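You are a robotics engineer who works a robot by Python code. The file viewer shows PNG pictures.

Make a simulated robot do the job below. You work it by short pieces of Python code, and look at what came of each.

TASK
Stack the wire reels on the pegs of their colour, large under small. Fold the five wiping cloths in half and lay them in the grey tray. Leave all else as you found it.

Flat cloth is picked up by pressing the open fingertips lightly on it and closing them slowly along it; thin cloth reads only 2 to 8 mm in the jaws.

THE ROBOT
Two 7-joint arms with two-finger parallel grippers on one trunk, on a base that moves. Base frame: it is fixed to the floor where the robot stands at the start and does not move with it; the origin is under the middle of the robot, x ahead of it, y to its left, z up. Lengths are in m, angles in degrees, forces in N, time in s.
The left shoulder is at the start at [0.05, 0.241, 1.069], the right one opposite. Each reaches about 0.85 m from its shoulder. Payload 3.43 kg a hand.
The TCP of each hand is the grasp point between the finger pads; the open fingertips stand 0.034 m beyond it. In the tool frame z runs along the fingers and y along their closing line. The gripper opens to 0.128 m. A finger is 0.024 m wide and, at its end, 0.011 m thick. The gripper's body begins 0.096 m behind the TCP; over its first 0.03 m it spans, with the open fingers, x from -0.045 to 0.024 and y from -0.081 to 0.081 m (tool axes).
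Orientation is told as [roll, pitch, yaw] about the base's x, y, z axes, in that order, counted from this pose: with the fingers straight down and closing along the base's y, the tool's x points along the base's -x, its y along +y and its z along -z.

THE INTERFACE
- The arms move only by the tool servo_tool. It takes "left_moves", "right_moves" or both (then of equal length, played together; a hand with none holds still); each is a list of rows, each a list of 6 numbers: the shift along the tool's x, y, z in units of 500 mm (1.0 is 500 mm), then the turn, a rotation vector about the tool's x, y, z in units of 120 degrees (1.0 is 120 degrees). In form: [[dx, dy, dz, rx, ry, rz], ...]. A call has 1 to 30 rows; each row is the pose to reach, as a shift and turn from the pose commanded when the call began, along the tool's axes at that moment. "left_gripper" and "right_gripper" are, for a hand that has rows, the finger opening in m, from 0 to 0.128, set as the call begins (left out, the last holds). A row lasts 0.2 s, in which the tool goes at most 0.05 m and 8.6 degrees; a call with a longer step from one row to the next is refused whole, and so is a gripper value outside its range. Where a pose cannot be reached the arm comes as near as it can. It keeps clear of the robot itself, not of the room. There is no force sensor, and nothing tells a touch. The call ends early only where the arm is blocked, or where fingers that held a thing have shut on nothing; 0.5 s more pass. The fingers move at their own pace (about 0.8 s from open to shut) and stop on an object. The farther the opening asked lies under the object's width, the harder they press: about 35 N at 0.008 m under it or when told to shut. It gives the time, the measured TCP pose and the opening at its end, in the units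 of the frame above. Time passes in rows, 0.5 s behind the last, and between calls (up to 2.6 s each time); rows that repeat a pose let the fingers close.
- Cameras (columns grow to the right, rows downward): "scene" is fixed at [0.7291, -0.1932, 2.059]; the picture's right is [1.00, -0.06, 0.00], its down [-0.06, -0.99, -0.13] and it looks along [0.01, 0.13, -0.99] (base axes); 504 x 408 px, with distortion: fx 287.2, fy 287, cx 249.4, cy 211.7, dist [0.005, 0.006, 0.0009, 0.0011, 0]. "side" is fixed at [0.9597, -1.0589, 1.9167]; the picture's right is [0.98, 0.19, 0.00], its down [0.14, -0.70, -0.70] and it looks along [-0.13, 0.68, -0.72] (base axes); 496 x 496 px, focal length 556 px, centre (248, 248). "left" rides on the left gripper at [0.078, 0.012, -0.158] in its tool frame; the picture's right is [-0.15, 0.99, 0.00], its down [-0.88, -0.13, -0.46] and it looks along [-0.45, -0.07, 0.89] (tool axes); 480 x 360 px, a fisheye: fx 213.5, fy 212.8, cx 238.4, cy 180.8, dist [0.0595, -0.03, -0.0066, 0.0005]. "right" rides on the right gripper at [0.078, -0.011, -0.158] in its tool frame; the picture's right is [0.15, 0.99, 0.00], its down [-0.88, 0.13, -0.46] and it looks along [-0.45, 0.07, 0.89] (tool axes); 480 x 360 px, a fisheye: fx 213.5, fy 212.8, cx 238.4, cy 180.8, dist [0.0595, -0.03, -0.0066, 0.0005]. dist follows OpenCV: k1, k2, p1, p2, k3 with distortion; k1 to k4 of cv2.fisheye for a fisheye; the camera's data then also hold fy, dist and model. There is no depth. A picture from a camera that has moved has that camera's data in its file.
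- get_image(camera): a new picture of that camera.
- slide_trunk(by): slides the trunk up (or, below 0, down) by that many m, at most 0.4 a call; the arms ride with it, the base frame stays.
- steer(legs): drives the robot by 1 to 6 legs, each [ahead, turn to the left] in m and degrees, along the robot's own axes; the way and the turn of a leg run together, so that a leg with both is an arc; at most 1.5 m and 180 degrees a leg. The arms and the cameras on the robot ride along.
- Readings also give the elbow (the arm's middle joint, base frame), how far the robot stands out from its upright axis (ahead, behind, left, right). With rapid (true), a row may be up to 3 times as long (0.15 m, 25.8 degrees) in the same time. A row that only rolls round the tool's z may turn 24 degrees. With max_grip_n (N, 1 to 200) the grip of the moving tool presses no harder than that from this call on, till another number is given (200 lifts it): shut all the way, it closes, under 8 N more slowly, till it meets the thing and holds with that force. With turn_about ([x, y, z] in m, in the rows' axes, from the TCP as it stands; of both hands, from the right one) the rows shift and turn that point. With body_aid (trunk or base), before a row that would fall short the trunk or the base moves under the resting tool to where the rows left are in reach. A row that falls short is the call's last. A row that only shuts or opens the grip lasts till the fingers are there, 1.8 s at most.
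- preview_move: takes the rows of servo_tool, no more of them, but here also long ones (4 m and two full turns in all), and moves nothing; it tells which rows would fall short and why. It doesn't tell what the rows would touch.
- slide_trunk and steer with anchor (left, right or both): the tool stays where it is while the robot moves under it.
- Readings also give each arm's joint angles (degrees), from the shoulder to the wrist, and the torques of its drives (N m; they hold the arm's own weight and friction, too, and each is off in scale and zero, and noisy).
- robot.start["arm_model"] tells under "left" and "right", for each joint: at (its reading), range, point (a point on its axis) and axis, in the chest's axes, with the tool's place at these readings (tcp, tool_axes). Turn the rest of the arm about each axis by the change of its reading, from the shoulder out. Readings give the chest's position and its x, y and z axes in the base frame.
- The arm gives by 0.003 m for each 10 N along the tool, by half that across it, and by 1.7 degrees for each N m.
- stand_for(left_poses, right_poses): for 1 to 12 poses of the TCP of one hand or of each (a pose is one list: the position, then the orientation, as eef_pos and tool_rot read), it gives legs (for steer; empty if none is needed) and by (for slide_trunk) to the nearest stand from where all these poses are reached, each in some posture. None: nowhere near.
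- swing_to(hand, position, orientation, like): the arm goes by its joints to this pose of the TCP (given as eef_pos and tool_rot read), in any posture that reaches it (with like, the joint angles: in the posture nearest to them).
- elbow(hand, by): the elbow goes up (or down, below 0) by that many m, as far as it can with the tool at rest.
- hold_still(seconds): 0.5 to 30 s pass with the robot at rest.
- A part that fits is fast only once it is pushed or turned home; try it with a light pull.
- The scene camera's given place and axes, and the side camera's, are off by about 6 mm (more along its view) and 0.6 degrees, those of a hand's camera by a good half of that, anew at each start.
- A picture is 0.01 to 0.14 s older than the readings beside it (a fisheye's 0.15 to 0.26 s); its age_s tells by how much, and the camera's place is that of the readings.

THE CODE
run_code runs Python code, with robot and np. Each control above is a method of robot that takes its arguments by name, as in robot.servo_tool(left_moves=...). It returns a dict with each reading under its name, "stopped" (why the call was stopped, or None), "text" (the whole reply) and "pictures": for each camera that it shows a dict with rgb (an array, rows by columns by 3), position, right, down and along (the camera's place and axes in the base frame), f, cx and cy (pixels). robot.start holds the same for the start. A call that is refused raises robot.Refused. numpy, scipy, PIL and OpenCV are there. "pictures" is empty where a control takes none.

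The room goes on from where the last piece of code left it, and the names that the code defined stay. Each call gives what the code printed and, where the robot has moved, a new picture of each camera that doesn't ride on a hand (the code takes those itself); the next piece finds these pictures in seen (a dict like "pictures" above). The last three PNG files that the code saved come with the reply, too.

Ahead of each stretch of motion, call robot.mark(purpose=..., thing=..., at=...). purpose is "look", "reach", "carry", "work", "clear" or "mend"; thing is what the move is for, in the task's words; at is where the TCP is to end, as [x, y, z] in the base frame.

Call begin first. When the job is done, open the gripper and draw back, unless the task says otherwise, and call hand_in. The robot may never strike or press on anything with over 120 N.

Request:
begin()

```text
The code runs in /workdir/runs/start0.
time: 0.0
left_eef_pos: [0.4994, 0.1095, 0.9746]
left_tool_rot: [0.1, 0.0, 0.0]
left_gripper_width: 0.128
left_joint angles: [107.8, 24.2, -90.4, 81.2, -75.0, 99.2, -121.8]
left_joint torques: [9.7, -0.03, 5.75, -2.11, 0.12, -0.12, 0.04]
left_elbow: [0.327, 0.35, 1.157]
right_eef_pos: [0.3413, -0.2788, 0.9943]
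right_tool_rot: [0.1, 0.0, 0.0]
right_gripper_width: 0.128
right_joint angles: [138.4, 63.8, -112.6, 121.0, -61.6, 98.1, -124.9]
right_joint torques: [7.56, -4.36, 4.72, -2.7, 0.09, -0.02, -0.06]
right_elbow: [0.157, -0.511, 1.178]
trunk travel left (down, up): [-0.24, 0.161]
robot x, y, heading: [0.0029, 0.0027, -0.2]
stands out: [0.55, 0.28, 0.41, 0.58]
chest position: [-0.0, 0.0, 1.0687]
chest axes: [[1.0, 0.0, 0.0], [0.0, 1.0, 0.0], [0.0, 0.0, 1.0]]
at 0 s; pictures: scene, side
```

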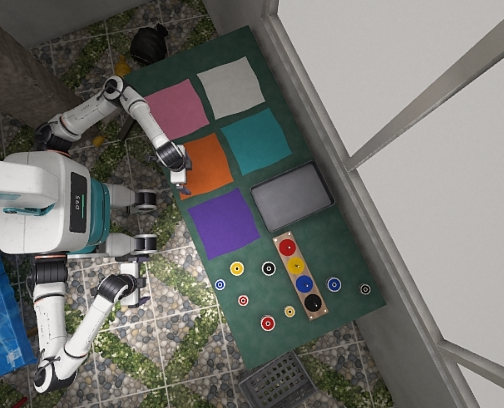

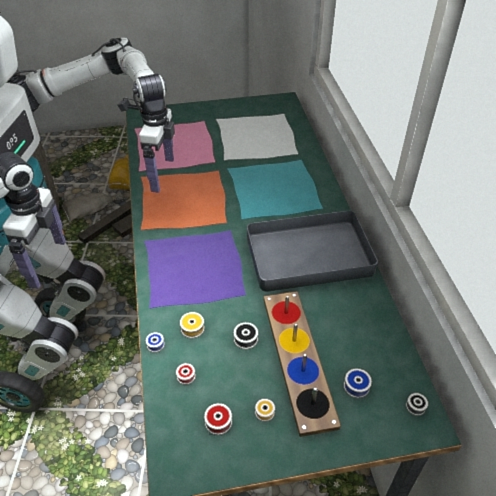

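```python
import cv2, json
from PIL import Image
print(robot.start.keys())
for k,v in robot.start.items():
    if k not in ('pictures','text'): print(k, v)
P=robot.start['pictures']
for k,v in P.items():
    print(k,{a:b for a,b in v.items() if a!='rgb'})
def save(img,name,s=1,box=None):
    a=img
    if box is not None: a=a[box[1]:box[3],box[0]:box[2]]
    a=cv2.resize(a,None,fx=s,fy=s,interpolation=cv2.INTER_CUBIC)
    Image.fromarray(a).save(name)
save(P['scene']['rgb'],'a.png',3,(100,0,420,408))
save(P['side']['rgb'],'b.png',3,(100,70,480,496))
```

```text
dict_keys(['stopped', 'text', 'time', 'left_eef_pos', 'left_tool_rot', 'left_gripper_width', 'left_joint angles', 'left_joint torques', 'left_elbow', 'right_eef_pos', 'right_tool_rot', 'right_gripper_width', 'right_joint angles', 'right_joint torques', 'right_elbow', 'trunk travel left (down, up)', 'robot x, y, heading', 'stands out', 'chest position', 'chest axes', 'pictures', 'arm_model'])
stopped None
time 0.0
left_eef_pos [0.4994, 0.1095, 0.9746]
left_tool_rot [0.1, 0.0, 0.0]
left_gripper_width 0.128
left_joint angles [107.8, 24.2, -90.4, 81.2, -75.0, 99.2, -121.8]
left_joint torques [9.7, -0.03, 5.75, -2.11, 0.12, -0.12, 0.04]
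left_elbow [0.327, 0.35, 1.157]
right_eef_pos [0.3413, -0.2788, 0.9943]
right_tool_rot [0.1, 0.0, 0.0]
right_gripper_width 0.128
right_joint angles [138.4, 63.8, -112.6, 121.0, -61.6, 98.1, -124.9]
right_joint torques [7.56, -4.36, 4.72, -2.7, 0.09, -0.02, -0.06]
right_elbow [0.157, -0.511, 1.178]
trunk travel left (down, up) [-0.24, 0.161]
robot x, y, heading [0.0029, 0.0027, -0.2]
stands out [0.55, 0.28, 0.41, 0.58]
chest position [-0.0, 0.0, 1.0687]
chest axes [[1.0, 0.0, 0.0], [0.0, 1.0, 0.0], [0.0, 0.0, 1.0]]
arm_model {'left': {'at': [107.79, 24.19, -90.38, 81.19, -74.96, 99.24, -121.81], 'range': [[-66.0, 170.0], [-23.0, 147.0], [-147.0, 147.0], [2.0, 144.0], [-164.0, 164.0], [-115.0, 115.0], [-172.0, 172.0]], 'point': [[0.05, 0.1768, 0.0], [0.05, 0.2412, 0.0], [0.1308, 0.2793, 0.0259], [0.3271, 0.35, 0.0888], [0.393, 0.2803, 0.1093], [0.4992, 0.1093, 0.142], [0.4993, 0.1093, 0.087]], 'axis': [[0.0, -1.0, 0.0], [-0.3056, 0.0, 0.9522], [-0.8685, -0.4098, -0.2788], [0.303, 0.0061, -0.953], [-0.5206, 0.8386, -0.1601], [0.8495, 0.5276, 0.0011], [-0.0007, -0.0009, 1.0]], 'slides': [False, False, False, False, False, False, False], 'tcp': [0.4994, 0.1095, -0.094], 'tool_axes': [[-1.0, -0.0005, -0.0007], [-0.0005, 1.0, 0.0009], [0.0007, 0.0009, -1.0]]}, 'right': {'at': [138.44, 63.83, -112.65, 121.02, -61.6, 98.11, -124.92], 'range': [[-66.0, 170.0], [-23.0, 147.0], [-147.0, 147.0], [2.0, 144.0], [-164.0, 164.0], [-115.0, 115.0], [-172.0, 172.0]], 'point': [[0.05, -0.1767, 0.0], [0.05, -0.2411, 0.0], [0.0772, -0.3246, 0.0307], [0.1575, -0.5112, 0.1096], [0.2255, -0.4445, 0.1327], [0.3412, -0.279, 0.1616], [0.3412, -0.279, 0.1066]], 'axis': [[0.0, -1.0, 0.0], [0.7483, 0.0, -0.6634], [0.2926, -0.8975, 0.33], [-0.4613, 0.1698, 0.8708], [0.567, 0.8113, 0.1421], [-0.8197, 0.5728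, 0.0003], [0.0003, 0.001, -1.0]], 'slides': [False, False, False, False, False, False, False], 'tcp': [0.3413, -0.2788, -0.0744], 'tool_axes': [[-1.0, 0.0005, -0.0003], [0.0005, 1.0, 0.001], [0.0003, 0.001, -1.0]]}}
scene {'position': array([ 0.7291, -0.1932,  2.059 ]), 'right': array([ 0.9981, -0.061 ,  0.    ]), 'down': array([-0.0605, -0.99  , -0.1271]), 'along': array([ 0.0078,  0.1268, -0.9919]), 'f': 287.2, 'cx': 249.4, 'cy': 211.7, 'fy': 287.0, 'dist': array([0.005 , 0.006 , 0.0009, 0.0011, 0.    ]), 'model': 'radial', 'age_s': 0.019}
right {'position': array([ 0.264 , -0.2904,  1.1517]), 'right': array([-0.1451,  0.9894,  0.001 ]), 'down': array([0.8814, 0.1288, 0.4545]), 'along': array([ 0.4495,  0.0668, -0.8908]), 'f': 213.5, 'cx': 238.4, 'cy': 180.8, 'fy': 212.8, 'dist': array([ 0.0595, -0.03  , -0.0066,  0.0005]), 'model': 'fisheye', 'age_s': 0.195}
left {'position': array([0.421 , 0.1204, 1.1328]), 'right': array([1.465e-01, 9.892e-01, 5.000e-04]), 'down': array([ 0.8811, -0.1307,  0.4546]), 'along': array([ 0.4498, -0.0661, -0.8907]), 'f': 213.5, 'cx': 238.4, 'cy': 180.8, 'fy': 212.8, 'dist': array([ 0.0595, -0.03  , -0.0066,  0.0005]), 'model': 'fisheye', 'age_s': 0.204}
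side {'position': array([ 0.9597, -1.0589,  1.9167]), 'right': array([0.9815, 0.1916, 0.    ]), 'down': array([ 0.1375, -0.7045, -0.6963]), 'along': array([-0.1334,  0.6834, -0.7178]), 'f': 556.5, 'cx': 248.0, 'cy': 248.0, 'age_s': 0.017}
at 0 s; pictures: a.png, b.png
```

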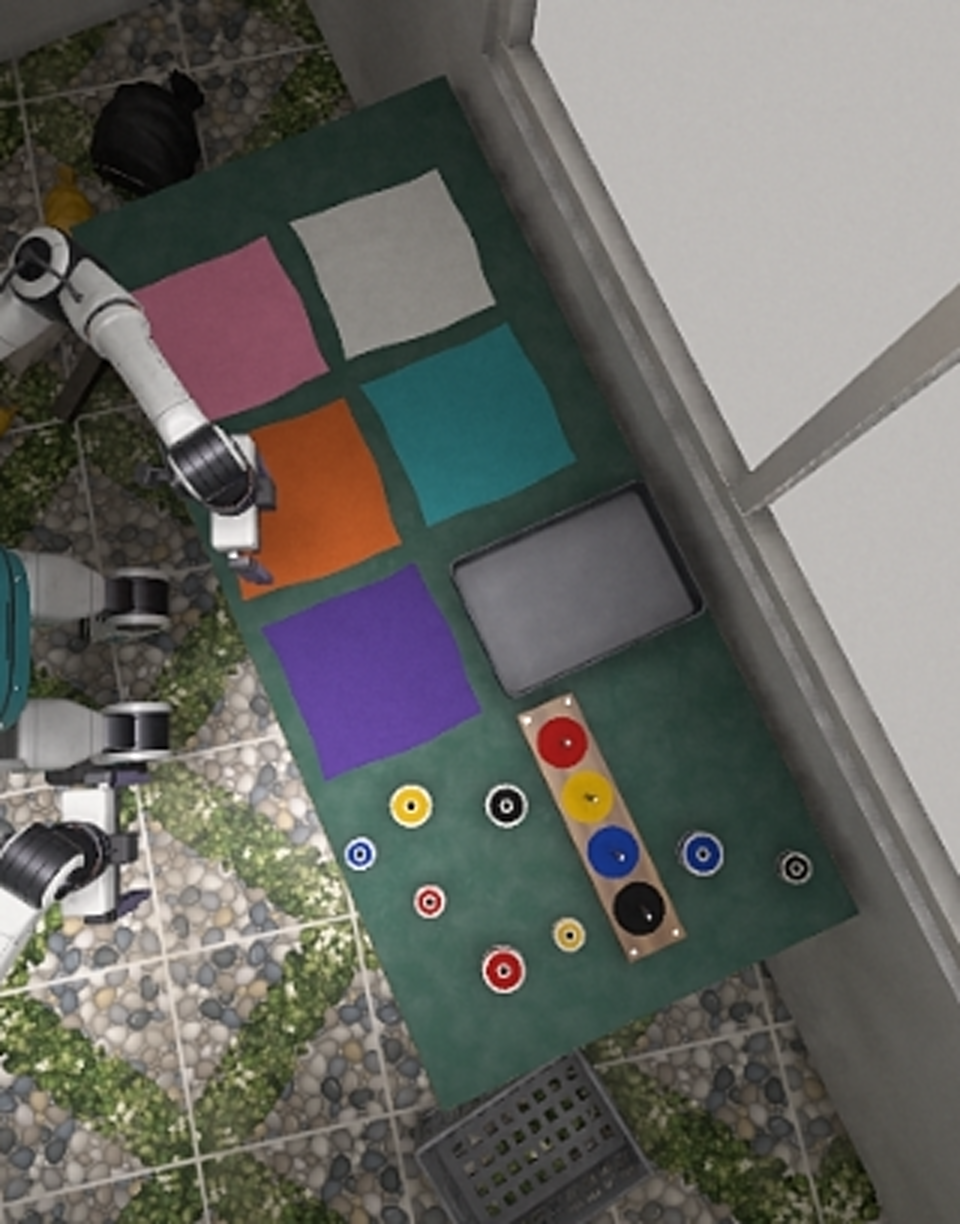

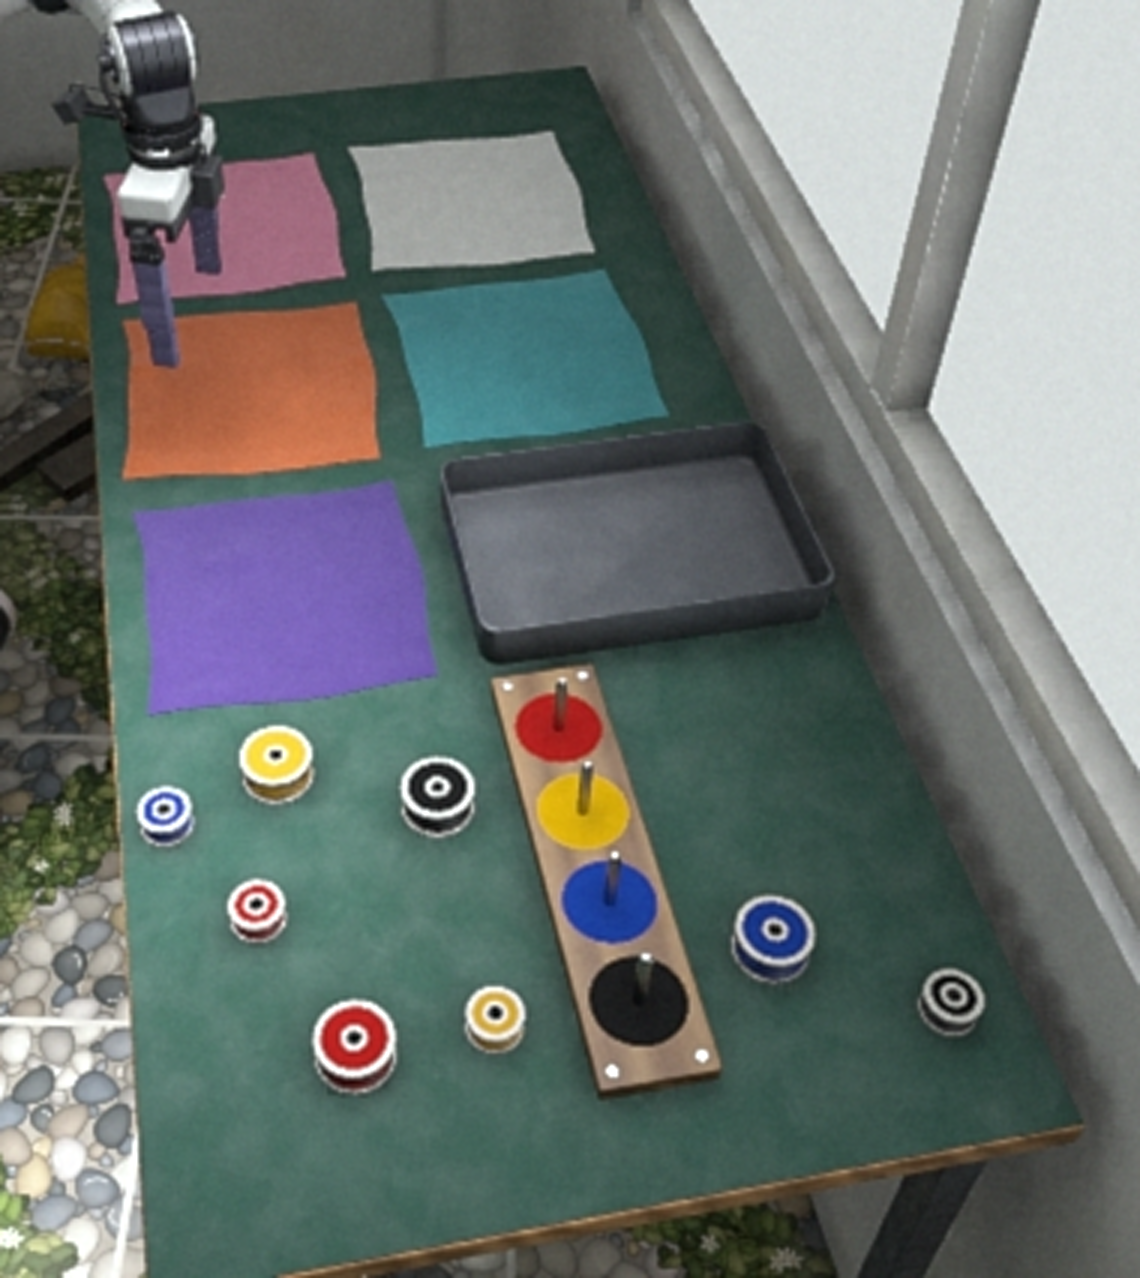

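```python
from scipy.spatial.transform import Rotation as Rot
from scipy.optimize import least_squares
def KD(c):
    K=np.array([[c['f'],0,c['cx']],[0,c.get('fy',c['f']),c['cy']],[0,0,1.]])
    return K,np.array(c.get('dist',np.zeros(5)),float)
def camR(c):
    M=np.array([c['right'],c['down'],c['along']],float)
    U,_,Vt=np.linalg.svd(M); return U@Vt
def proj(c,X):
    X=np.atleast_2d(np.array(X,float)); K,D=KD(c)
    Y=(X-c['position'])@camR(c).T
    if c.get('model')=='fisheye':
        r=np.hypot(Y[:,0],Y[:,1]); th=np.arctan2(r,Y[:,2]); t2=th*th
        td=th*(1+D[0]*t2+D[1]*t2**2+D[2]*t2**3+D[3]*t2**4)
        s=td/np.maximum(r,1e-12)
        return np.c_[K[0,0]*Y[:,0]*s+K[0,2],K[1,1]*Y[:,1]*s+K[1,2]]
    return cv2.projectPoints(Y.reshape(-1,1,3),np.zeros(3),np.zeros(3),K,D)[0].reshape(-1,2)
def rays(c,uv):
    uv=np.atleast_2d(np.array(uv,float)); K,D=KD(c)
    if c.get('model')=='fisheye':
        x=(uv[:,0]-K[0,2])/K[0,0]; y=(uv[:,1]-K[1,2])/K[1,1]; td=np.hypot(x,y); th=td.copy()
        for _ in range(30):
            t2=th*th; f=th*(1+D[0]*t2+D[1]*t2**2+D[2]*t2**3+D[3]*t2**4)-td
            df=1+3*D[0]*t2+5*D[1]*t2**2+7*D[2]*t2**3+9*D[3]*t2**4
            th=th-f/df
        s=np.sin(th)/np.maximum(td,1e-12)
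        d=np.c_[x*s,y*s,np.cos(th)]
    else:
        n=cv2.undistortPoints(uv.reshape(-1,1,2),K,D).reshape(-1,2)
        d=np.c_[n,np.ones(len(n))]; d/=np.linalg.norm(d,axis=1)[:,None]
    return d@camR(c)
def onz(c,uv,z):
    d=rays(c,uv); t=(z-c['position'][2])/d[:,2]
    return c['position']+d*t[:,None]
def tri(obs):
    A=np.zeros((3,3));b=np.zeros(3)
    for c,uv in obs:
        d=rays(c,uv)[0]; M=np.eye(3)-np.outer(d,d); A+=M; b+=M@c['position']
    X=np.linalg.solve(A,b)
    return X,[np.round(proj(c,X)[0]-uv,2) for c,uv in obs]
np.set_printoptions(precision=4,suppress=True,linewidth=160)
def grab(cam,n=1):
    ims=[]
    for i in range(n):
        r=robot.get_image(camera=cam); c=dict(r['pictures'][cam]); ims.append(c['rgb'].astype(float))
    c['rgb']=np.clip(np.mean(ims,0)+.5,0,255).astype(np.uint8)
    return c
S0=grab('scene',4); D0=grab('side',4); L0=grab('left'); R0=grab('right')
def a2(u,v): return np.array([100+(u+.5)/3-.5,(v+.5)/3-.5])
def b2(u,v): return np.array([100+(u+.5)/3-.5,70+(v+.5)/3-.5])
pts={'tabFR':((858,912),(1082,1125)),'tabFL':((445,76),(585,67)),
'yL':((411,806),(276,755)),'kL':((506,806),(437,787)),'bS':((360,854),(164,809)),'rS':((429,901),(256,904)),
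'rL':((503,971),(354,1038)),'yS':((569,935),(495,1013)),'bL':((703,854),(774,930)),'kS':((796,868),(953,995)),
'pr':((568,743),(562,682)),'py':((594,798),(587,764)),'pb':((621,856),(615,856)),'pk':((647,916),(646,958)),
's1':((527,720),(508,686)),'s2':((568,702),(583,675)),'s3':((633,952),(612,1071)),'s4':((676,933),(702,1056)),
'pu1':((262,627),(135,513)),'pu2':((414,564),(392,482)),'pu3':((482,712),(436,675)),'pu4':((325,780),(149,712)),
'w1':((290,223),(349,146)),'w2':((437,170),(554,131)),'w3':((496,303),(594,251)),'w4':((347,359),(372,270)),
't1':((360,384),(383,295)),'t2':((508,323),(605,270)),'t3':((576,461),(668,414)),'t4':((428,526),(425,446)),
}
for k,(a,b) in pts.items():
    print(k,*tri([(S0,a2(*a)),(D0,b2(*b))]))
save(L0['rgb'],'a.png',2); save(R0['rgb'],'b.png',2)
```

```text
tabFR [ 1.2992 -0.4622  0.7826] [array([ 0.34, -0.05]), array([-0.67,  0.11])]
tabFL [0.777  0.8724 0.7955] [array([-2.04,  1.01]), array([ 2.71, -0.68])]
yL [ 0.6673 -0.2747  0.806 ] [array([-0.48,  0.17]), array([ 0.89, -0.03])]
kL [ 0.8032 -0.2826  0.8086] [array([-0.36,  0.12]), array([ 0.67, -0.05])]
bS [ 0.5905 -0.3382  0.7975] [array([-0.46,  0.18]), array([0.88, 0.  ])]
rS [ 0.6859 -0.4089  0.7973] [array([-0.27,  0.1 ]), array([ 0.54, -0.02])]
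rL [ 0.7852 -0.5074  0.8062] [array([ 0.08, -0.03]), array([-0.16,  0.01])]
yS [ 0.8811 -0.466   0.801 ] [array([-0.01,  0.  ]), array([ 0.02, -0.  ])]
bL [ 1.0762 -0.365   0.8126] [array([-0.17,  0.04]), array([ 0.33, -0.05])]
kS [ 1.2068 -0.3922  0.809 ] [array([ 0.06, -0.01]), array([-0.11,  0.02])]
pr [ 0.8907 -0.1989  0.8621] [array([-0.49,  0.15]), array([ 0.87, -0.11])]
py [ 0.9209 -0.2753  0.8607] [array([-0.38,  0.11]), array([ 0.68, -0.08])]
pb [ 0.9518 -0.3546  0.86  ] [array([-0.2 ,  0.06]), array([ 0.38, -0.05])]
pk [ 0.9818 -0.4348  0.8591] [array([ 0.26, -0.07]), array([-0.51,  0.06])]
s1 [ 0.842  -0.1626  0.8013] [array([-0.51,  0.16]), array([ 0.9 , -0.09])]
s2 [ 0.9033 -0.1402  0.8037] [array([-0.47,  0.15]), array([ 0.82, -0.11])]
s3 [ 0.9696 -0.4942  0.8004] [array([ 0.15, -0.04]), array([-0.32,  0.03])]
s4 [ 1.0315 -0.4717  0.8027] [array([ 0.1 , -0.03]), array([-0.2 ,  0.02])]
pu1 [0.4536 0.0006 0.775 ] [array([-1.14,  0.38]), array([1.86, 0.07])]
pu2 [0.6887 0.0815 0.7841] [array([-0.88,  0.3 ]), array([ 1.44, -0.1 ])]
pu3 [ 0.7772 -0.1467  0.782 ] [array([-0.75,  0.25]), array([ 1.33, -0.11])]
pu4 [ 0.5414 -0.2317  0.778 ] [array([-0.63,  0.23]), array([1.14, 0.02])]
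w1 [0.5188 0.6394 0.7908] [array([-1.85,  0.64]), array([ 2.54, -0.18])]
w2 [0.7575 0.7105 0.7975] [array([-1.48,  0.64]), array([ 2.02, -0.41])]
w3 [0.8366 0.4855 0.7912] [array([-1.48,  0.61]), array([ 2.15, -0.44])]
w4 [0.5984 0.4114 0.784 ] [array([-1.76,  0.61]), array([ 2.59, -0.2 ])]
t1 [0.6182 0.3705 0.7829] [array([-1.41,  0.49]), array([ 2.09, -0.17])]
t2 [0.8531 0.4508 0.7926] [array([-1.44,  0.58]), array([ 2.11, -0.44])]
t3 [0.9434 0.2239 0.7923] [array([-0.97,  0.35]), array([ 1.5 , -0.31])]
t4 [0.7116 0.1382 0.7846] [array([-1.21,  0.42]), array([ 1.95, -0.18])]
at 0 s; pictures: a.png, b.png
```

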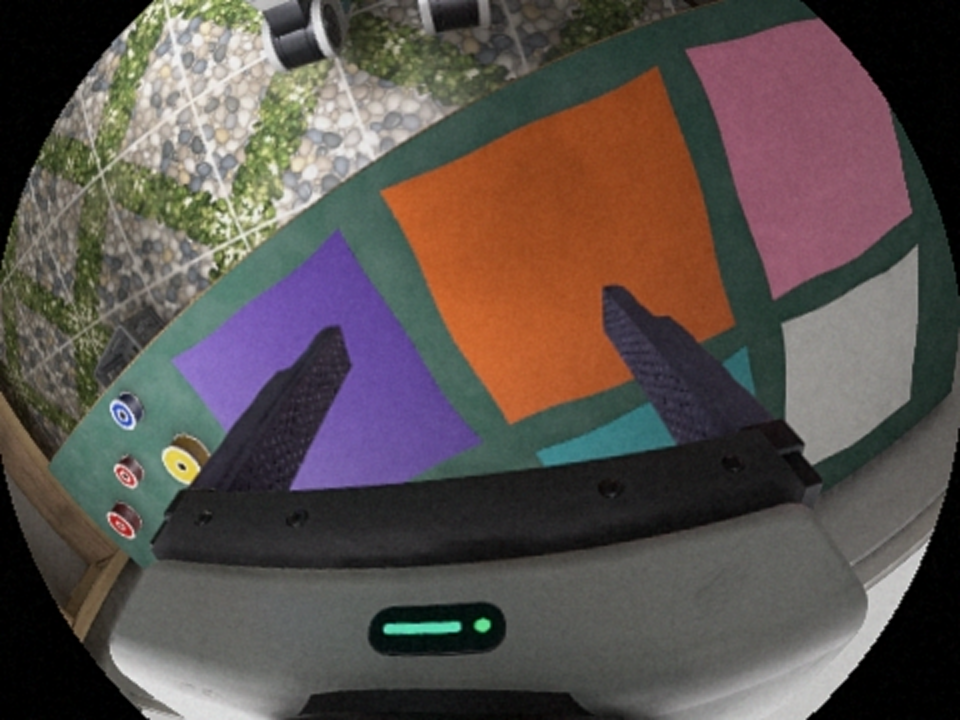

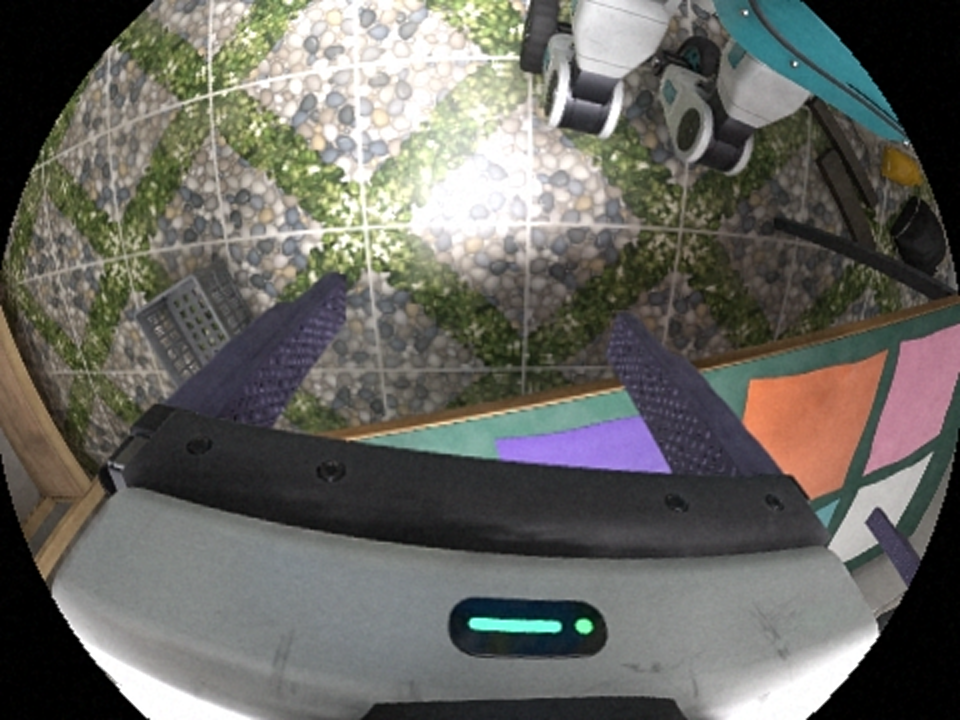

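```python
save(D0['rgb'],'a.png',4,(135,280,445,450))
save(D0['rgb'],'b.png',3,(0,0,220,496))
save(S0['rgb'],'c.png',3,(0,0,260,408))
print(robot.start['text'])
```

```text
time: 0.0
left_eef_pos: [0.4994, 0.1095, 0.9746]
left_tool_rot: [0.1, 0.0, 0.0]
left_gripper_width: 0.128
left_joint angles: [107.8, 24.2, -90.4, 81.2, -75.0, 99.2, -121.8]
left_joint torques: [9.7, -0.03, 5.75, -2.11, 0.12, -0.12, 0.04]
left_elbow: [0.327, 0.35, 1.157]
right_eef_pos: [0.3413, -0.2788, 0.9943]
right_tool_rot: [0.1, 0.0, 0.0]
right_gripper_width: 0.128
right_joint angles: [138.4, 63.8, -112.6, 121.0, -61.6, 98.1, -124.9]
right_joint torques: [7.56, -4.36, 4.72, -2.7, 0.09, -0.02, -0.06]
right_elbow: [0.157, -0.511, 1.178]
trunk travel left (down, up): [-0.24, 0.161]
robot x, y, heading: [0.0029, 0.0027, -0.2]
stands out: [0.55, 0.28, 0.41, 0.58]
chest position: [-0.0, 0.0, 1.0687]
chest axes: [[1.0, 0.0, 0.0], [0.0, 1.0, 0.0], [0.0, 0.0, 1.0]]
at 0 s; pictures: a.png, b.png, c.png
```

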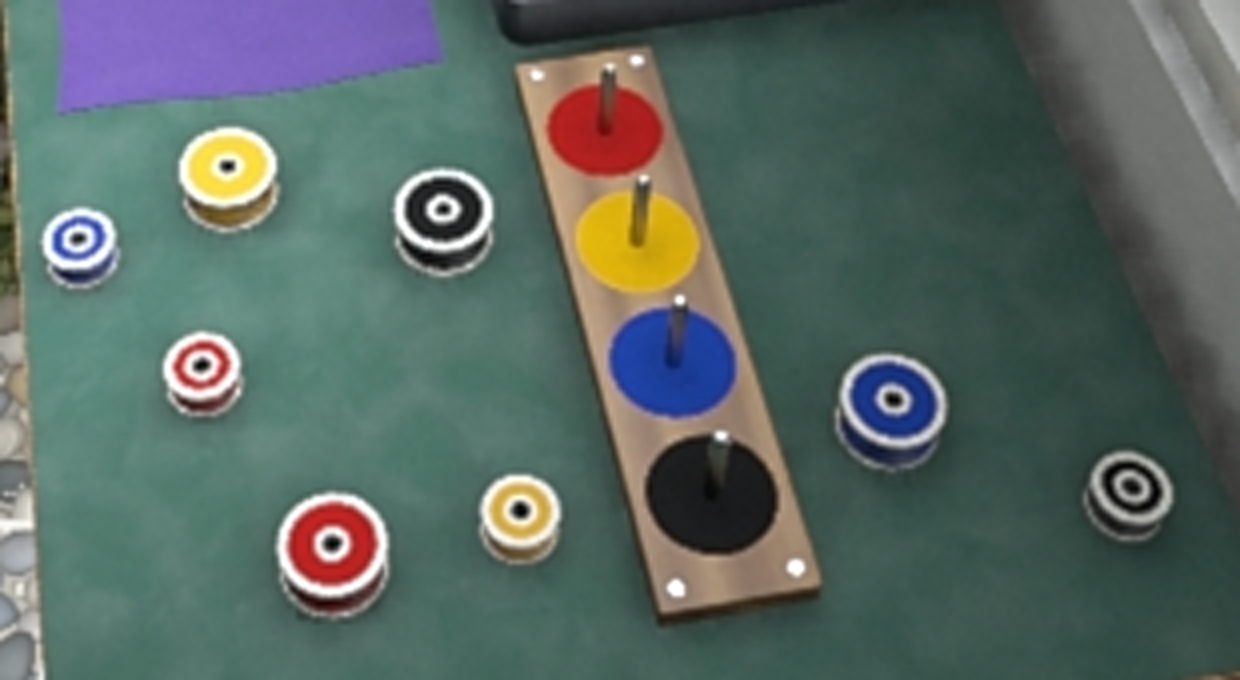

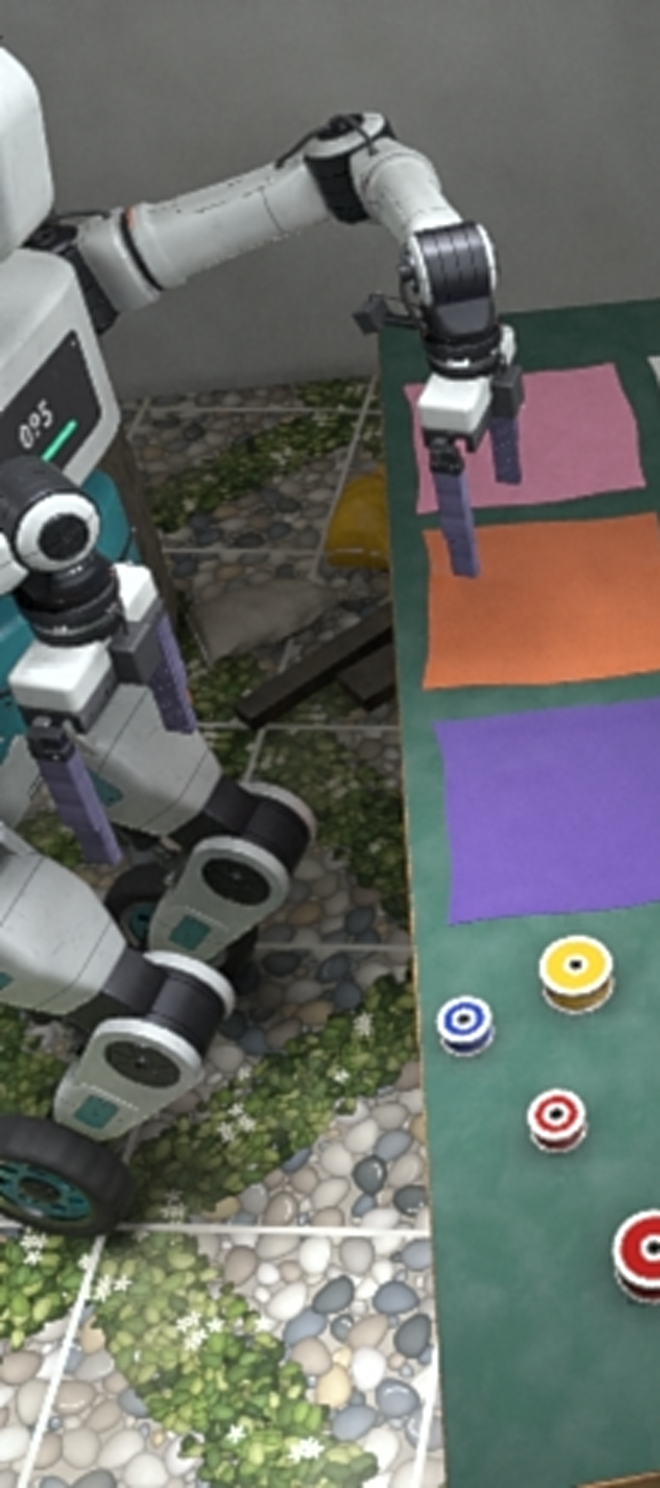

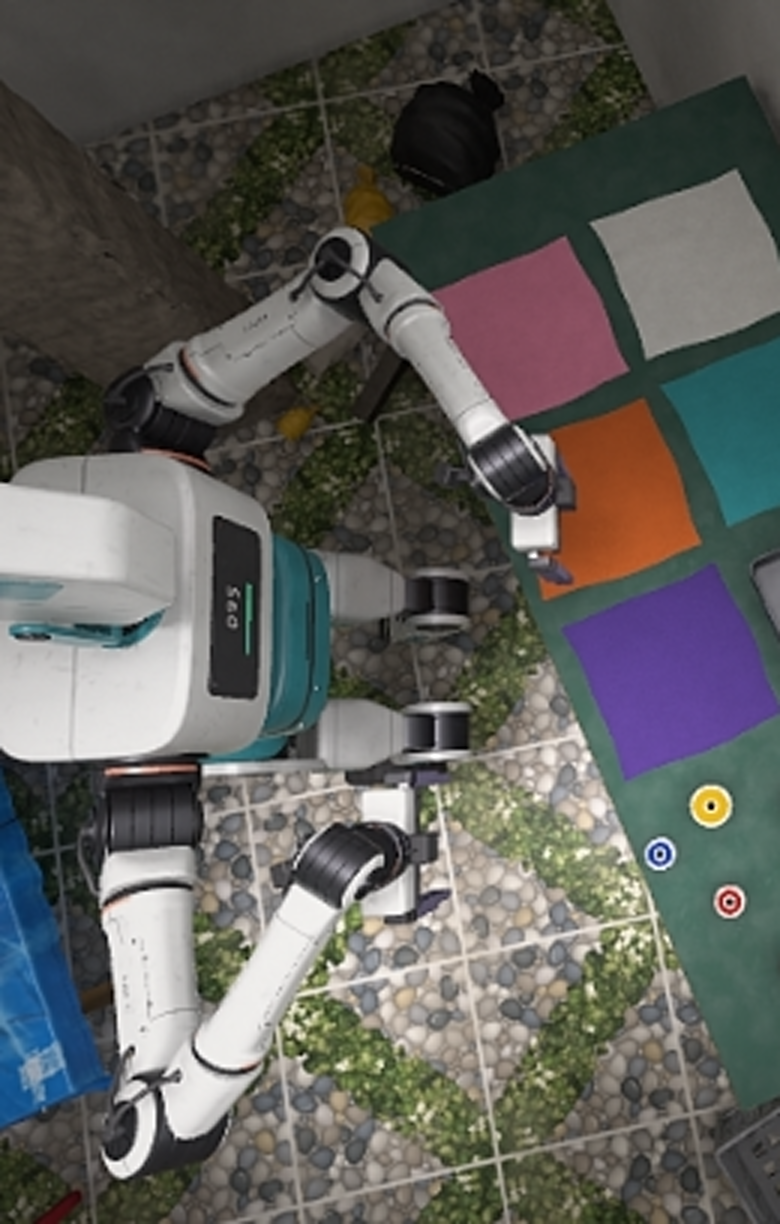

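```python
def l2(u,v): return np.array([(u+.5)/2-.5,(v+.5)/2-.5])
obs={}
for k,(a,b) in pts.items(): obs[k]={'S':a2(*a),'D':b2(*b)}
obs['o1']={'D':b2(123,319),'L':l2(658,67),'R':l2(887,351)}
obs['o2']={'S':a2(347,399),'D':b2(357,303),'L':l2(735,325)}
obs['o3']={'S':a2(402,543),'D':b2(379,458),'L':l2(510,425)}
obs['o4']={'S':a2(242,600),'D':b2(123,479),'L':l2(381,190),'R':l2(750,380)}
obs['k1']={'D':b2(105,176)}
obs['k2']={'S':a2(266,236),'D':b2(314,153),'L':l2(913,213)}
obs['k3']={'S':a2(329,371),'D':b2(347,276),'L':l2(774,300)}
obs['k4']={'D':b2(116,304),'L':l2(685,48),'R':l2(902,342)}
del obs['k1']
obs['pu1'].update(L=l2(339,229),R=l2(640,416)); obs['pu2'].update(L=l2(483,440)); obs['pu4'].update(L=l2(172,360),R=l2(496,438))
obs['w4'].update(L=l2(782,324)); obs['w1'].update(L=l2(918,243))
obs['t1'].update(L=l2(747,346)); obs['t4'].update(L=l2(536,453))
obs['bS'].update(L=l2(122,414)); obs['rS'].update(L=l2(124,474)); obs['rL'].update(L=l2(120,522)); obs['yL'].update(L=l2(181,465))
cams0={'S':S0,'D':D0,'L':L0,'R':R0}
def pert(c,p):
    c2=dict(c); M=camR(c); M=Rot.from_rotvec(p[3:6]).as_matrix()@M
    c2['position']=c['position']+camR(c).T@p[:3]; c2['right'],c2['down'],c2['along']=M
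    return c2
names=list(obs)
flat=[n for n in names if n[:2]=='pu' or (n[0] in 'wtok' and n[1].isdigit())]
X0=np.array([tri([(cams0[c],uv) for c,uv in obs[n].items()])[0] for n in names])
def res(x):
    cs={k:pert(cams0[k],x[6*i:6*i+6]) for i,k in enumerate('SDLR')}
    zt=x[24]; X=x[25:].reshape(-1,3); r=[]
    for i,k in enumerate('SDLR'):
        s=1 if k in 'SD' else .55
        r+=list(x[6*i:6*i+3]/(np.array([.004,.004,.007])*s))+list(x[6*i+3:6*i+6]/(np.radians(.45)*s))
    for n,Xi in zip(names,X):
        for c,uv in obs[n].items(): r+=list((proj(cs[c],Xi)[0]-uv)/.4)
        if n in flat: r.append((Xi[2]-zt-.002)/.001)
        if n[:3]=='tab': r.append((Xi[2]-zt)/.002)
    return np.array(r)
sol=least_squares(res,np.r_[np.zeros(24),.78,X0.ravel()],loss='soft_l1',f_scale=2)
x=sol.x
print(x[:24].reshape(4,6),x[24],np.sqrt(np.mean(sol.fun**2)))
cov=np.linalg.inv(sol.jac.T@sol.jac); print('sd zt',cov[24,24]**.5)
XP=dict(zip(names,x[25:].reshape(-1,3)))
dS,dD=x[:6].copy(),x[6:12].copy()
ZT=x[24]
TH=np.arctan2(*( (XP['tabFL']-XP['tabFR'])[[1,0]]))-np.pi/2; print(np.degrees(TH))
U=np.array([np.cos(TH),np.sin(TH),0]);V=np.array([-np.sin(TH),np.cos(TH),0]);Z=np.array([0,0,1.])
def uvz(p): p=np.array(p); return np.stack([p@U,p@V,p[...,2]],-1)
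def W(u,v,z): return u*U+v*V+z*Z
for n in names: print(n,XP[n],uvz(XP[n]))
def ortho(c,z,u0,u1,v0,v1,res_=.001,grid=None):
    # picture: up = +u (away from the robot), right = -v
    us=np.arange(u1,u0,-res_); vs=np.arange(v1,v0,-res_)
    vv,uu=np.meshgrid(vs,us)
    X=uu[...,None]*U+vv[...,None]*V+z*Z
    p=proj(c,X.reshape(-1,3)).reshape(len(us),len(vs),2).astype(np.float32)
    im=cv2.remap(c['rgb'],p[...,0],p[...,1],cv2.INTER_CUBIC)
    if grid:
        im=im.copy()
        for u in np.arange(np.ceil(u0/grid)*grid,u1,grid):
            y=int(round((u1-u)/res_)); cv2.line(im,(0,y),(12,y),(255,255,0),1); cv2.putText(im,'%.2f'%u,(14,y+4),0,.4,(255,255,0),1)
            for v in np.arange(np.ceil(v0/grid)*grid,v1,grid):
                xx=int(round((v1-v)/res_)); cv2.drawMarker(im,(xx,y),(255,255,0),0,5,1)
        for v in np.arange(np.ceil(v0/grid)*grid,v1,grid):
            xx=int(round((v1-v)/res_)); cv2.putText(im,'%.2f'%v,(xx-16,12),0,.4,(255,255,0),1)
    return im
Sc=pert(S0,dS); Dc=pert(D0,dD)
save(ortho(Sc,ZT,.3,1.1,-1,.6,.00125,.1),'a.png'); save(ortho(Dc,ZT,.3,1.1,-1,.6,.00125,.1),'b.png')
save(ortho(Sc,0,-1.2,1.2,-1.8,1.5,.003,.2),'c.png')
```

```text
[[-0.0006  0.002  -0.0036 -0.0025  0.0001  0.0091]
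 [-0.0014  0.0004  0.0015  0.0001 -0.0058 -0.0047]
 [ 0.0007 -0.0003  0.0001 -0.0006 -0.0011 -0.0002]
 [-0.0002  0.0008  0.0008  0.0029  0.0064  0.0044]] 0.7775884466430484 5.908632010683787
sd zt 0.0031144742418845787
21.22534973500598
tabFR [ 1.3062 -0.4602  0.7757] [ 1.0509 -0.9019  0.7757]
tabFL [0.7786 0.8981 0.7771] [1.0509 0.5553 0.7771]
yL [ 0.6708 -0.2738  0.8059] [ 0.5262 -0.4981  0.8059]
kL [ 0.8068 -0.2812  0.8069] [ 0.6502 -0.5542  0.8069]
bS [ 0.5949 -0.3381  0.8004] [ 0.4321 -0.5306  0.8004]
rS [ 0.6895 -0.409   0.7998] [ 0.4947 -0.6309  0.7998]
rL [ 0.7884 -0.5058  0.8037] [ 0.5518 -0.7569  0.8037]
yS [ 0.8849 -0.4649  0.7997] [ 0.6566 -0.7537  0.7997]
bL [ 1.0808 -0.3626  0.8068] [ 0.8762 -0.7293  0.8068]
kS [ 1.2131 -0.3891  0.8009] [ 0.99   -0.802   0.8009]
pr [ 0.8943 -0.1965  0.8583] [ 0.7625 -0.507   0.8583]
py [ 0.9246 -0.2733  0.8571] [ 0.7629 -0.5895  0.8571]
pb [ 0.9557 -0.3528  0.8566] [ 0.7631 -0.6749  0.8566]
pk [ 0.9866 -0.4331  0.8559] [ 0.7628 -0.7609  0.8559]
s1 [ 0.8456 -0.1601  0.7977] [ 0.7303 -0.4554  0.7977]
s2 [ 0.9072 -0.137   0.7987] [ 0.7961 -0.4562  0.7987]
s3 [ 0.9739 -0.4928  0.7976] [ 0.7294 -0.8119  0.7976]
s4 [ 1.0359 -0.47    0.7986] [ 0.7955 -0.8132  0.7986]
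pu1 [ 0.4588 -0.002   0.7795] [ 0.427  -0.1679  0.7795]
pu2 [0.6908 0.0874 0.7786] [ 0.6756 -0.1687  0.7786]
pu3 [ 0.7802 -0.1448  0.7796] [ 0.6748 -0.4174  0.7796]
pu4 [ 0.5454 -0.2314  0.7797] [ 0.4247 -0.4131  0.7797]
w1 [0.517  0.6534 0.7794] [0.7185 0.4219 0.7794]
w2 [0.7595 0.7324 0.7798] [0.9731 0.4077 0.7798]
w3 [0.8396 0.4981 0.7795] [0.963  0.1604 0.7795]
w4 [0.6008 0.4158 0.7798] [0.7106 0.1701 0.7798]
t1 [0.6211 0.3732 0.7797] [0.7141 0.1231 0.7797]
t2 [0.8562 0.4642 0.7796] [0.9662 0.1227 0.7796]
t3 [0.9479 0.2345 0.7798] [ 0.9684 -0.1246  0.7798]
t4 [0.7146 0.1415 0.7802] [ 0.7174 -0.1268  0.7802]
o1 [0.3552 0.2784 0.7798] [0.4319 0.131  0.7798]
o2 [0.5961 0.3542 0.7794] [0.6839 0.1144 0.7794]
o3 [0.6736 0.1175 0.7799] [ 0.6705 -0.1343  0.7799]
o4 [0.4315 0.0418 0.78  ] [ 0.4174 -0.1173  0.78  ]
k2 [0.4789 0.6324 0.7795] [0.6754 0.4161 0.7795]
k3 [0.5734 0.4003 0.7794] [0.6794 0.1656 0.7794]
k4 [0.3369 0.3061 0.7795] [0.4249 0.1634 0.7795]
at 0 s; pictures: a.png, b.png, c.png
```

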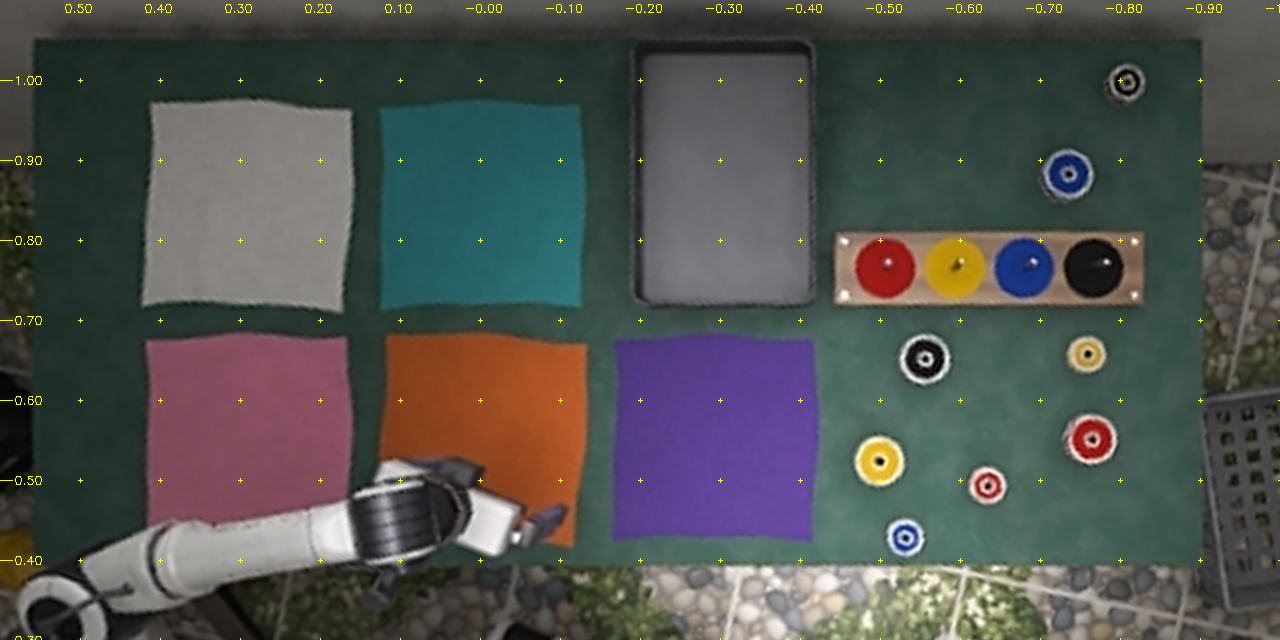

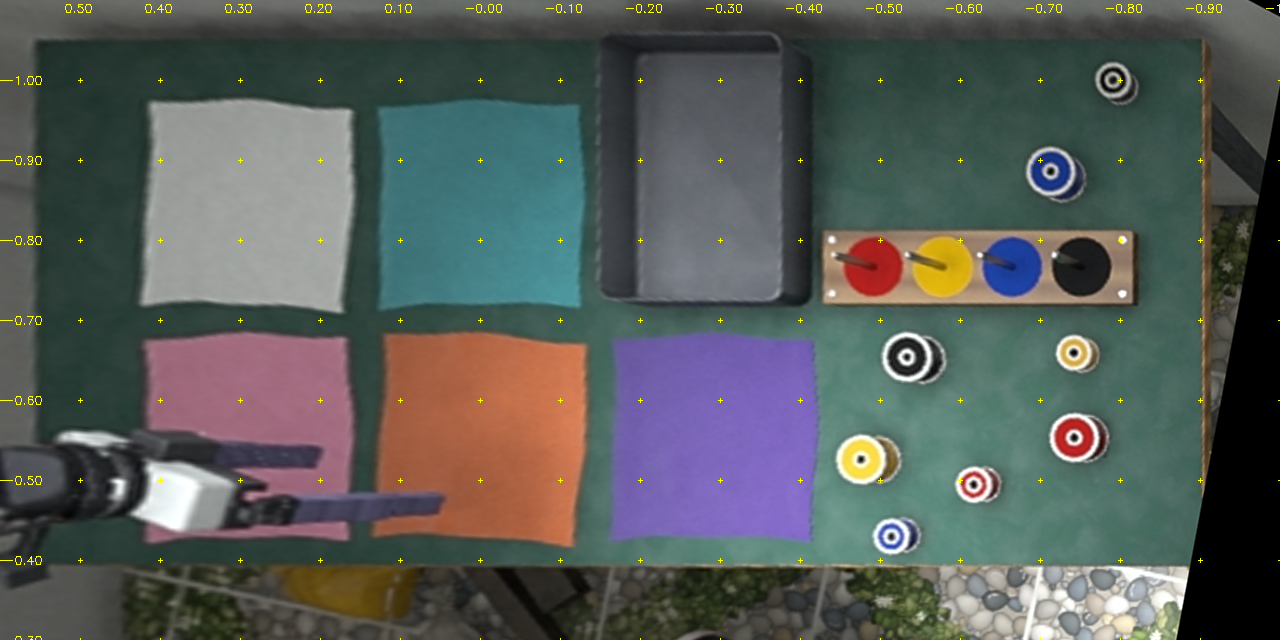

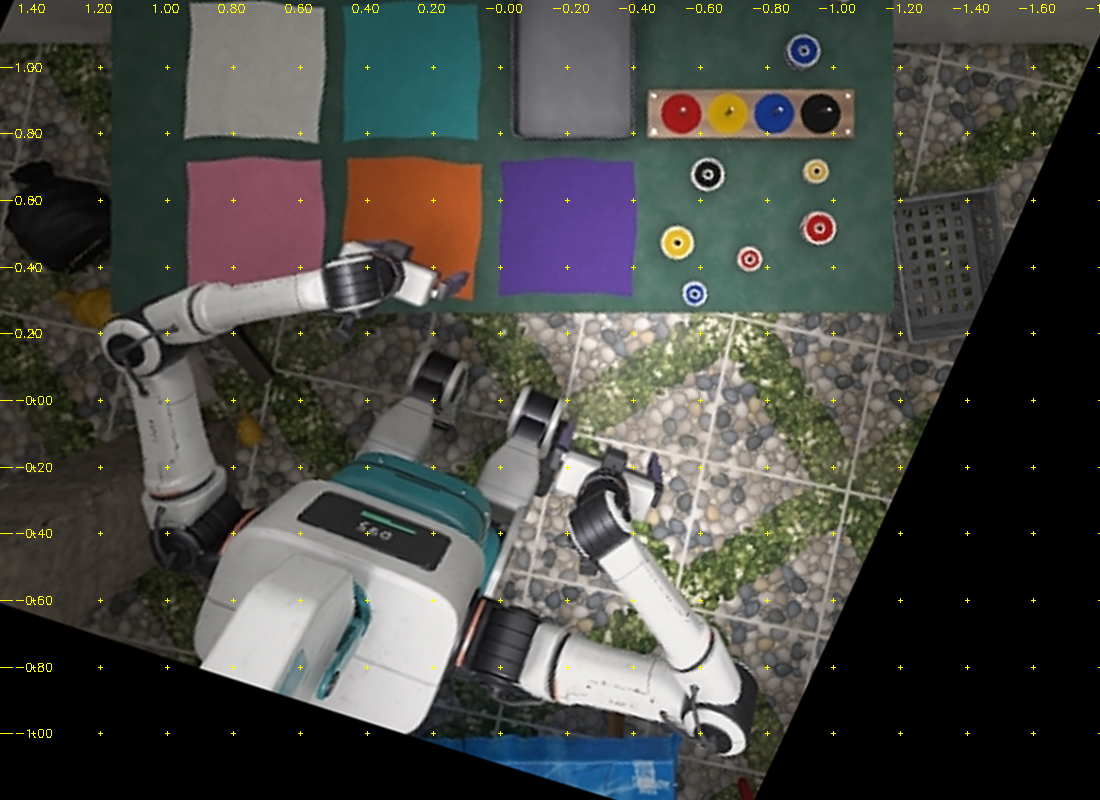

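```python
cs={k:pert(cams0[k],x[6*i:6*i+6]) for i,k in enumerate('SDLR')}
for n in names:
    for c,uv in obs[n].items():
        e=proj(cs[c],XP[n])[0]-uv
        if np.abs(e).max()>.8: print(n,c,e)
def c3(u,v): return np.array([(u+.5)/3-.5,(v+.5)/3-.5])
for nm,a,b in [('disp top',(215,515),(72,340)),('disp bot',(258,533),(104,405)),('green end',(249,584),(75,423)),('teal',(322,562),(135,540)),('kneeR',(437,753),(142,1057)),('kneeL',(437,622),(235,873))]:
    print(nm,*tri([(Sc,c3(*a)),(Dc,c3(*b))]))
for z in (.6,.7,.8,.9): print(z,onz(Sc,c3(329,640),z), onz(Sc,c3(470,725),z-.3))
AM=robot.start['arm_model']
def fk(h,q,full=False):
    m=AM[h]; R=np.eye(3); t=np.zeros(3); P_=[];A_=[]
    for i in range(7):
        a=np.array(m['axis'][i]); a=a/np.linalg.norm(a); p=np.array(m['point'][i])
        P_.append(R@p+t); A_.append(R@a)
        Ri=Rot.from_rotvec(a*np.radians(q[i]-m['at'][i])).as_matrix()
        t=R@(p-Ri@p)+t; R=R@Ri
    p=R@np.array(m['tcp'])+t; Rt=R@np.array(m['tool_axes']).T
    return (p,Rt,np.array(P_),np.array(A_)) if full else (p,Rt)
R00=np.diag([-1.,1,-1])
def rpy2R(r): return Rot.from_euler('xyz',r,degrees=True).as_matrix()@R00
def R2rpy(R): return Rot.from_matrix(R@R00.T).as_euler('xyz',degrees=True)
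print(fk('right',robot.start['right_joint angles'],True))
for h in ('left','right'):
  for v in (-.3,):
    pass
# ask for stands
def pose(u,v,z,yaw=0,pitch=0): return list(W(u,v,z))+[0,pitch,np.degrees(TH)+yaw]
print(robot.stand_for(right_poses=[pose(.99,-.8,.81)]))
print(robot.stand_for(right_poses=[pose(.99,-.8,.81,0,-40),pose(.76,-.76,.88,0,-40)]))
```

```text
pu1 L [-0.1555  1.0806]
pu1 R [34.7493 -9.6508]
pu4 L [ 0.0727 -0.8996]
disp top [0.1319 0.1019 1.0995] [array([ 0.06, -0.01]), array([-0.08, -0.02])]
disp bot [0.1461 0.0961 1.0367] [array([ 0.2 , -0.04]), array([-0.26, -0.06])]
green end [0.1575 0.0272 1.0669] [array([ 1.18, -0.26]), array([-1.5, -0.4])]
teal [0.1405 0.0932 0.8795] [array([-1.33,  0.34]), array([1.88, 0.35])]
kneeR [ 0.1229 -0.1723  0.3686] [array([ 0.05, -0.02]), array([-0.09, -0.01])]
kneeL [0.1275 0.0837 0.3803] [array([-0.09,  0.03]), array([0.15, 0.01])]
0.6 [[0.0221 0.0259 0.6   ]] [[ 0.1654 -0.1185  0.3   ]]
0.7 [[0.0704 0.0107 0.7   ]] [[ 0.1973 -0.1229  0.4   ]]
0.8 [[ 0.1187 -0.0044  0.8   ]] [[ 0.2293 -0.1272  0.5   ]]
0.9 [[ 0.167  -0.0196  0.9   ]] [[ 0.2612 -0.1316  0.6   ]]
(array([ 0.3414, -0.2786, -0.0743]), array([[-1.    ,  0.0005,  0.0005],
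       [ 0.0005,  1.    ,  0.0012],
       [-0.0005,  0.0012, -1.    ]]), array([[ 0.05  , -0.1767,  0.    ],
       [ 0.05  , -0.2411,  0.    ],
       [ 0.0773, -0.3246,  0.0307],
       [ 0.1577, -0.5111,  0.1096],
       [ 0.2256, -0.4444,  0.1328],
       [ 0.3413, -0.2789,  0.1617],
       [ 0.3413, -0.2788,  0.1067]]), array([[ 0.    , -1.    ,  0.    ],
       [ 0.7478,  0.    , -0.6639],
       [ 0.2931, -0.8973,  0.3301],
       [-0.4615,  0.1696,  0.8708],
       [ 0.5667,  0.8115,  0.1422],
       [-0.8199,  0.5725,  0.0002],
       [ 0.0005,  0.0012, -1.    ]]))
{'stopped': None, 'text': 'legs: None\nby: None', 'legs': None, 'by': None, 'pictures': {}}
{'stopped': None, 'text': 'legs: [[0.0, -50.2], [0.5858, 0.0], [0.0, 110.2]]\nby: 0.0', 'legs': [[0.0, -50.2], [0.5858, 0.0], [0.0, 110.2]], 'by': 0.0, 'pictures': {}}
at 0 s; pictures: scene, side
```

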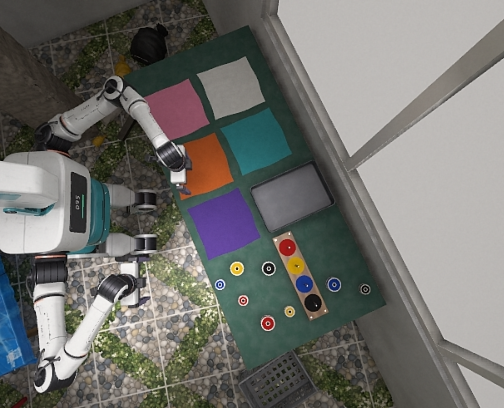

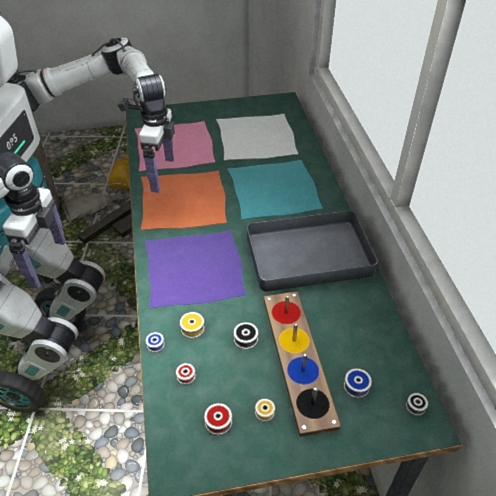

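```python
del obs['pu1']['R']
sol=least_squares(res,x,loss='soft_l1',f_scale=2); x=sol.x
print(x[:24].reshape(4,6),x[24],np.sqrt(np.mean(sol.fun**2)))
XP=dict(zip(names,x[25:].reshape(-1,3))); dS,dD=x[:6].copy(),x[6:12].copy(); ZT=x[24]
Sc=pert(S0,dS); Dc=pert(D0,dD)
for n in names[:18]: print(n,uvz(XP[n]))
def gam(im,g=.7): return (255*(im/255.)**g).astype(np.uint8)
def drawbox(c,s,box,zs,xf=.16,yh=.17):
    im=cv2.resize(gam(c['rgb'])[box[1]:box[3],box[0]:box[2]],None,fx=s,fy=s,interpolation=cv2.INTER_CUBIC)
    for z,col in zip(zs,[(255,0,0),(0,255,0),(0,0,255)]):
        cs_=np.array([[-.1,-yh,z],[xf,-yh,z],[xf,yh,z],[-.1,yh,z]])
        L=np.concatenate([np.linspace(cs_[i],cs_[i+1],30) for i in range(3)])
        p=(proj(c,L)-box[:2]+.5)*s-.5
        cv2.polylines(im,[p.astype(np.int32)],False,col,1)
    return im
save(drawbox(Sc,7,(20,140,170,280),(.6,.77,.9)),'a.png')
save(drawbox(Dc,4,(0,100,150,420),(.6,.77,.9)),'b.png')
save(drawbox(R0,4,(230,0,480,130),(.6,.77,.9)),'c.png')
```

```text
[[-0.0007  0.0014 -0.0036 -0.0022  0.0007  0.0078]
 [-0.0025 -0.      0.0022 -0.0001 -0.006  -0.006 ]
 [ 0.0014 -0.001  -0.0005  0.     -0.0005 -0.0015]
 [-0.0014  0.0016  0.0018  0.0036  0.0041  0.0049]] 0.7782316332680067 0.506191647647562
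tabFR [ 1.0491 -0.9015  0.7762]
tabFL [1.0509 0.5549 0.7778]
yL [ 0.5253 -0.4971  0.8064]
kL [ 0.6492 -0.5535  0.8074]
bS [ 0.4312 -0.5294  0.8009]
rS [ 0.4936 -0.6299  0.8003]
rL [ 0.5506 -0.7559  0.8043]
yS [ 0.6553 -0.7529  0.8002]
bL [ 0.8749 -0.7287  0.8072]
kS [ 0.9885 -0.8015  0.8012]
pr [ 0.7615 -0.5064  0.8587]
py [ 0.7619 -0.5889  0.8575]
pb [ 0.762  -0.6742  0.857 ]
pk [ 0.7616 -0.7602  0.8563]
s1 [ 0.7293 -0.4548  0.7982]
s2 [ 0.7951 -0.4556  0.7991]
s3 [ 0.728  -0.8112  0.798 ]
s4 [ 0.7941 -0.8125  0.799 ]
at 0 s; pictures: a.png, b.png, c.png
```

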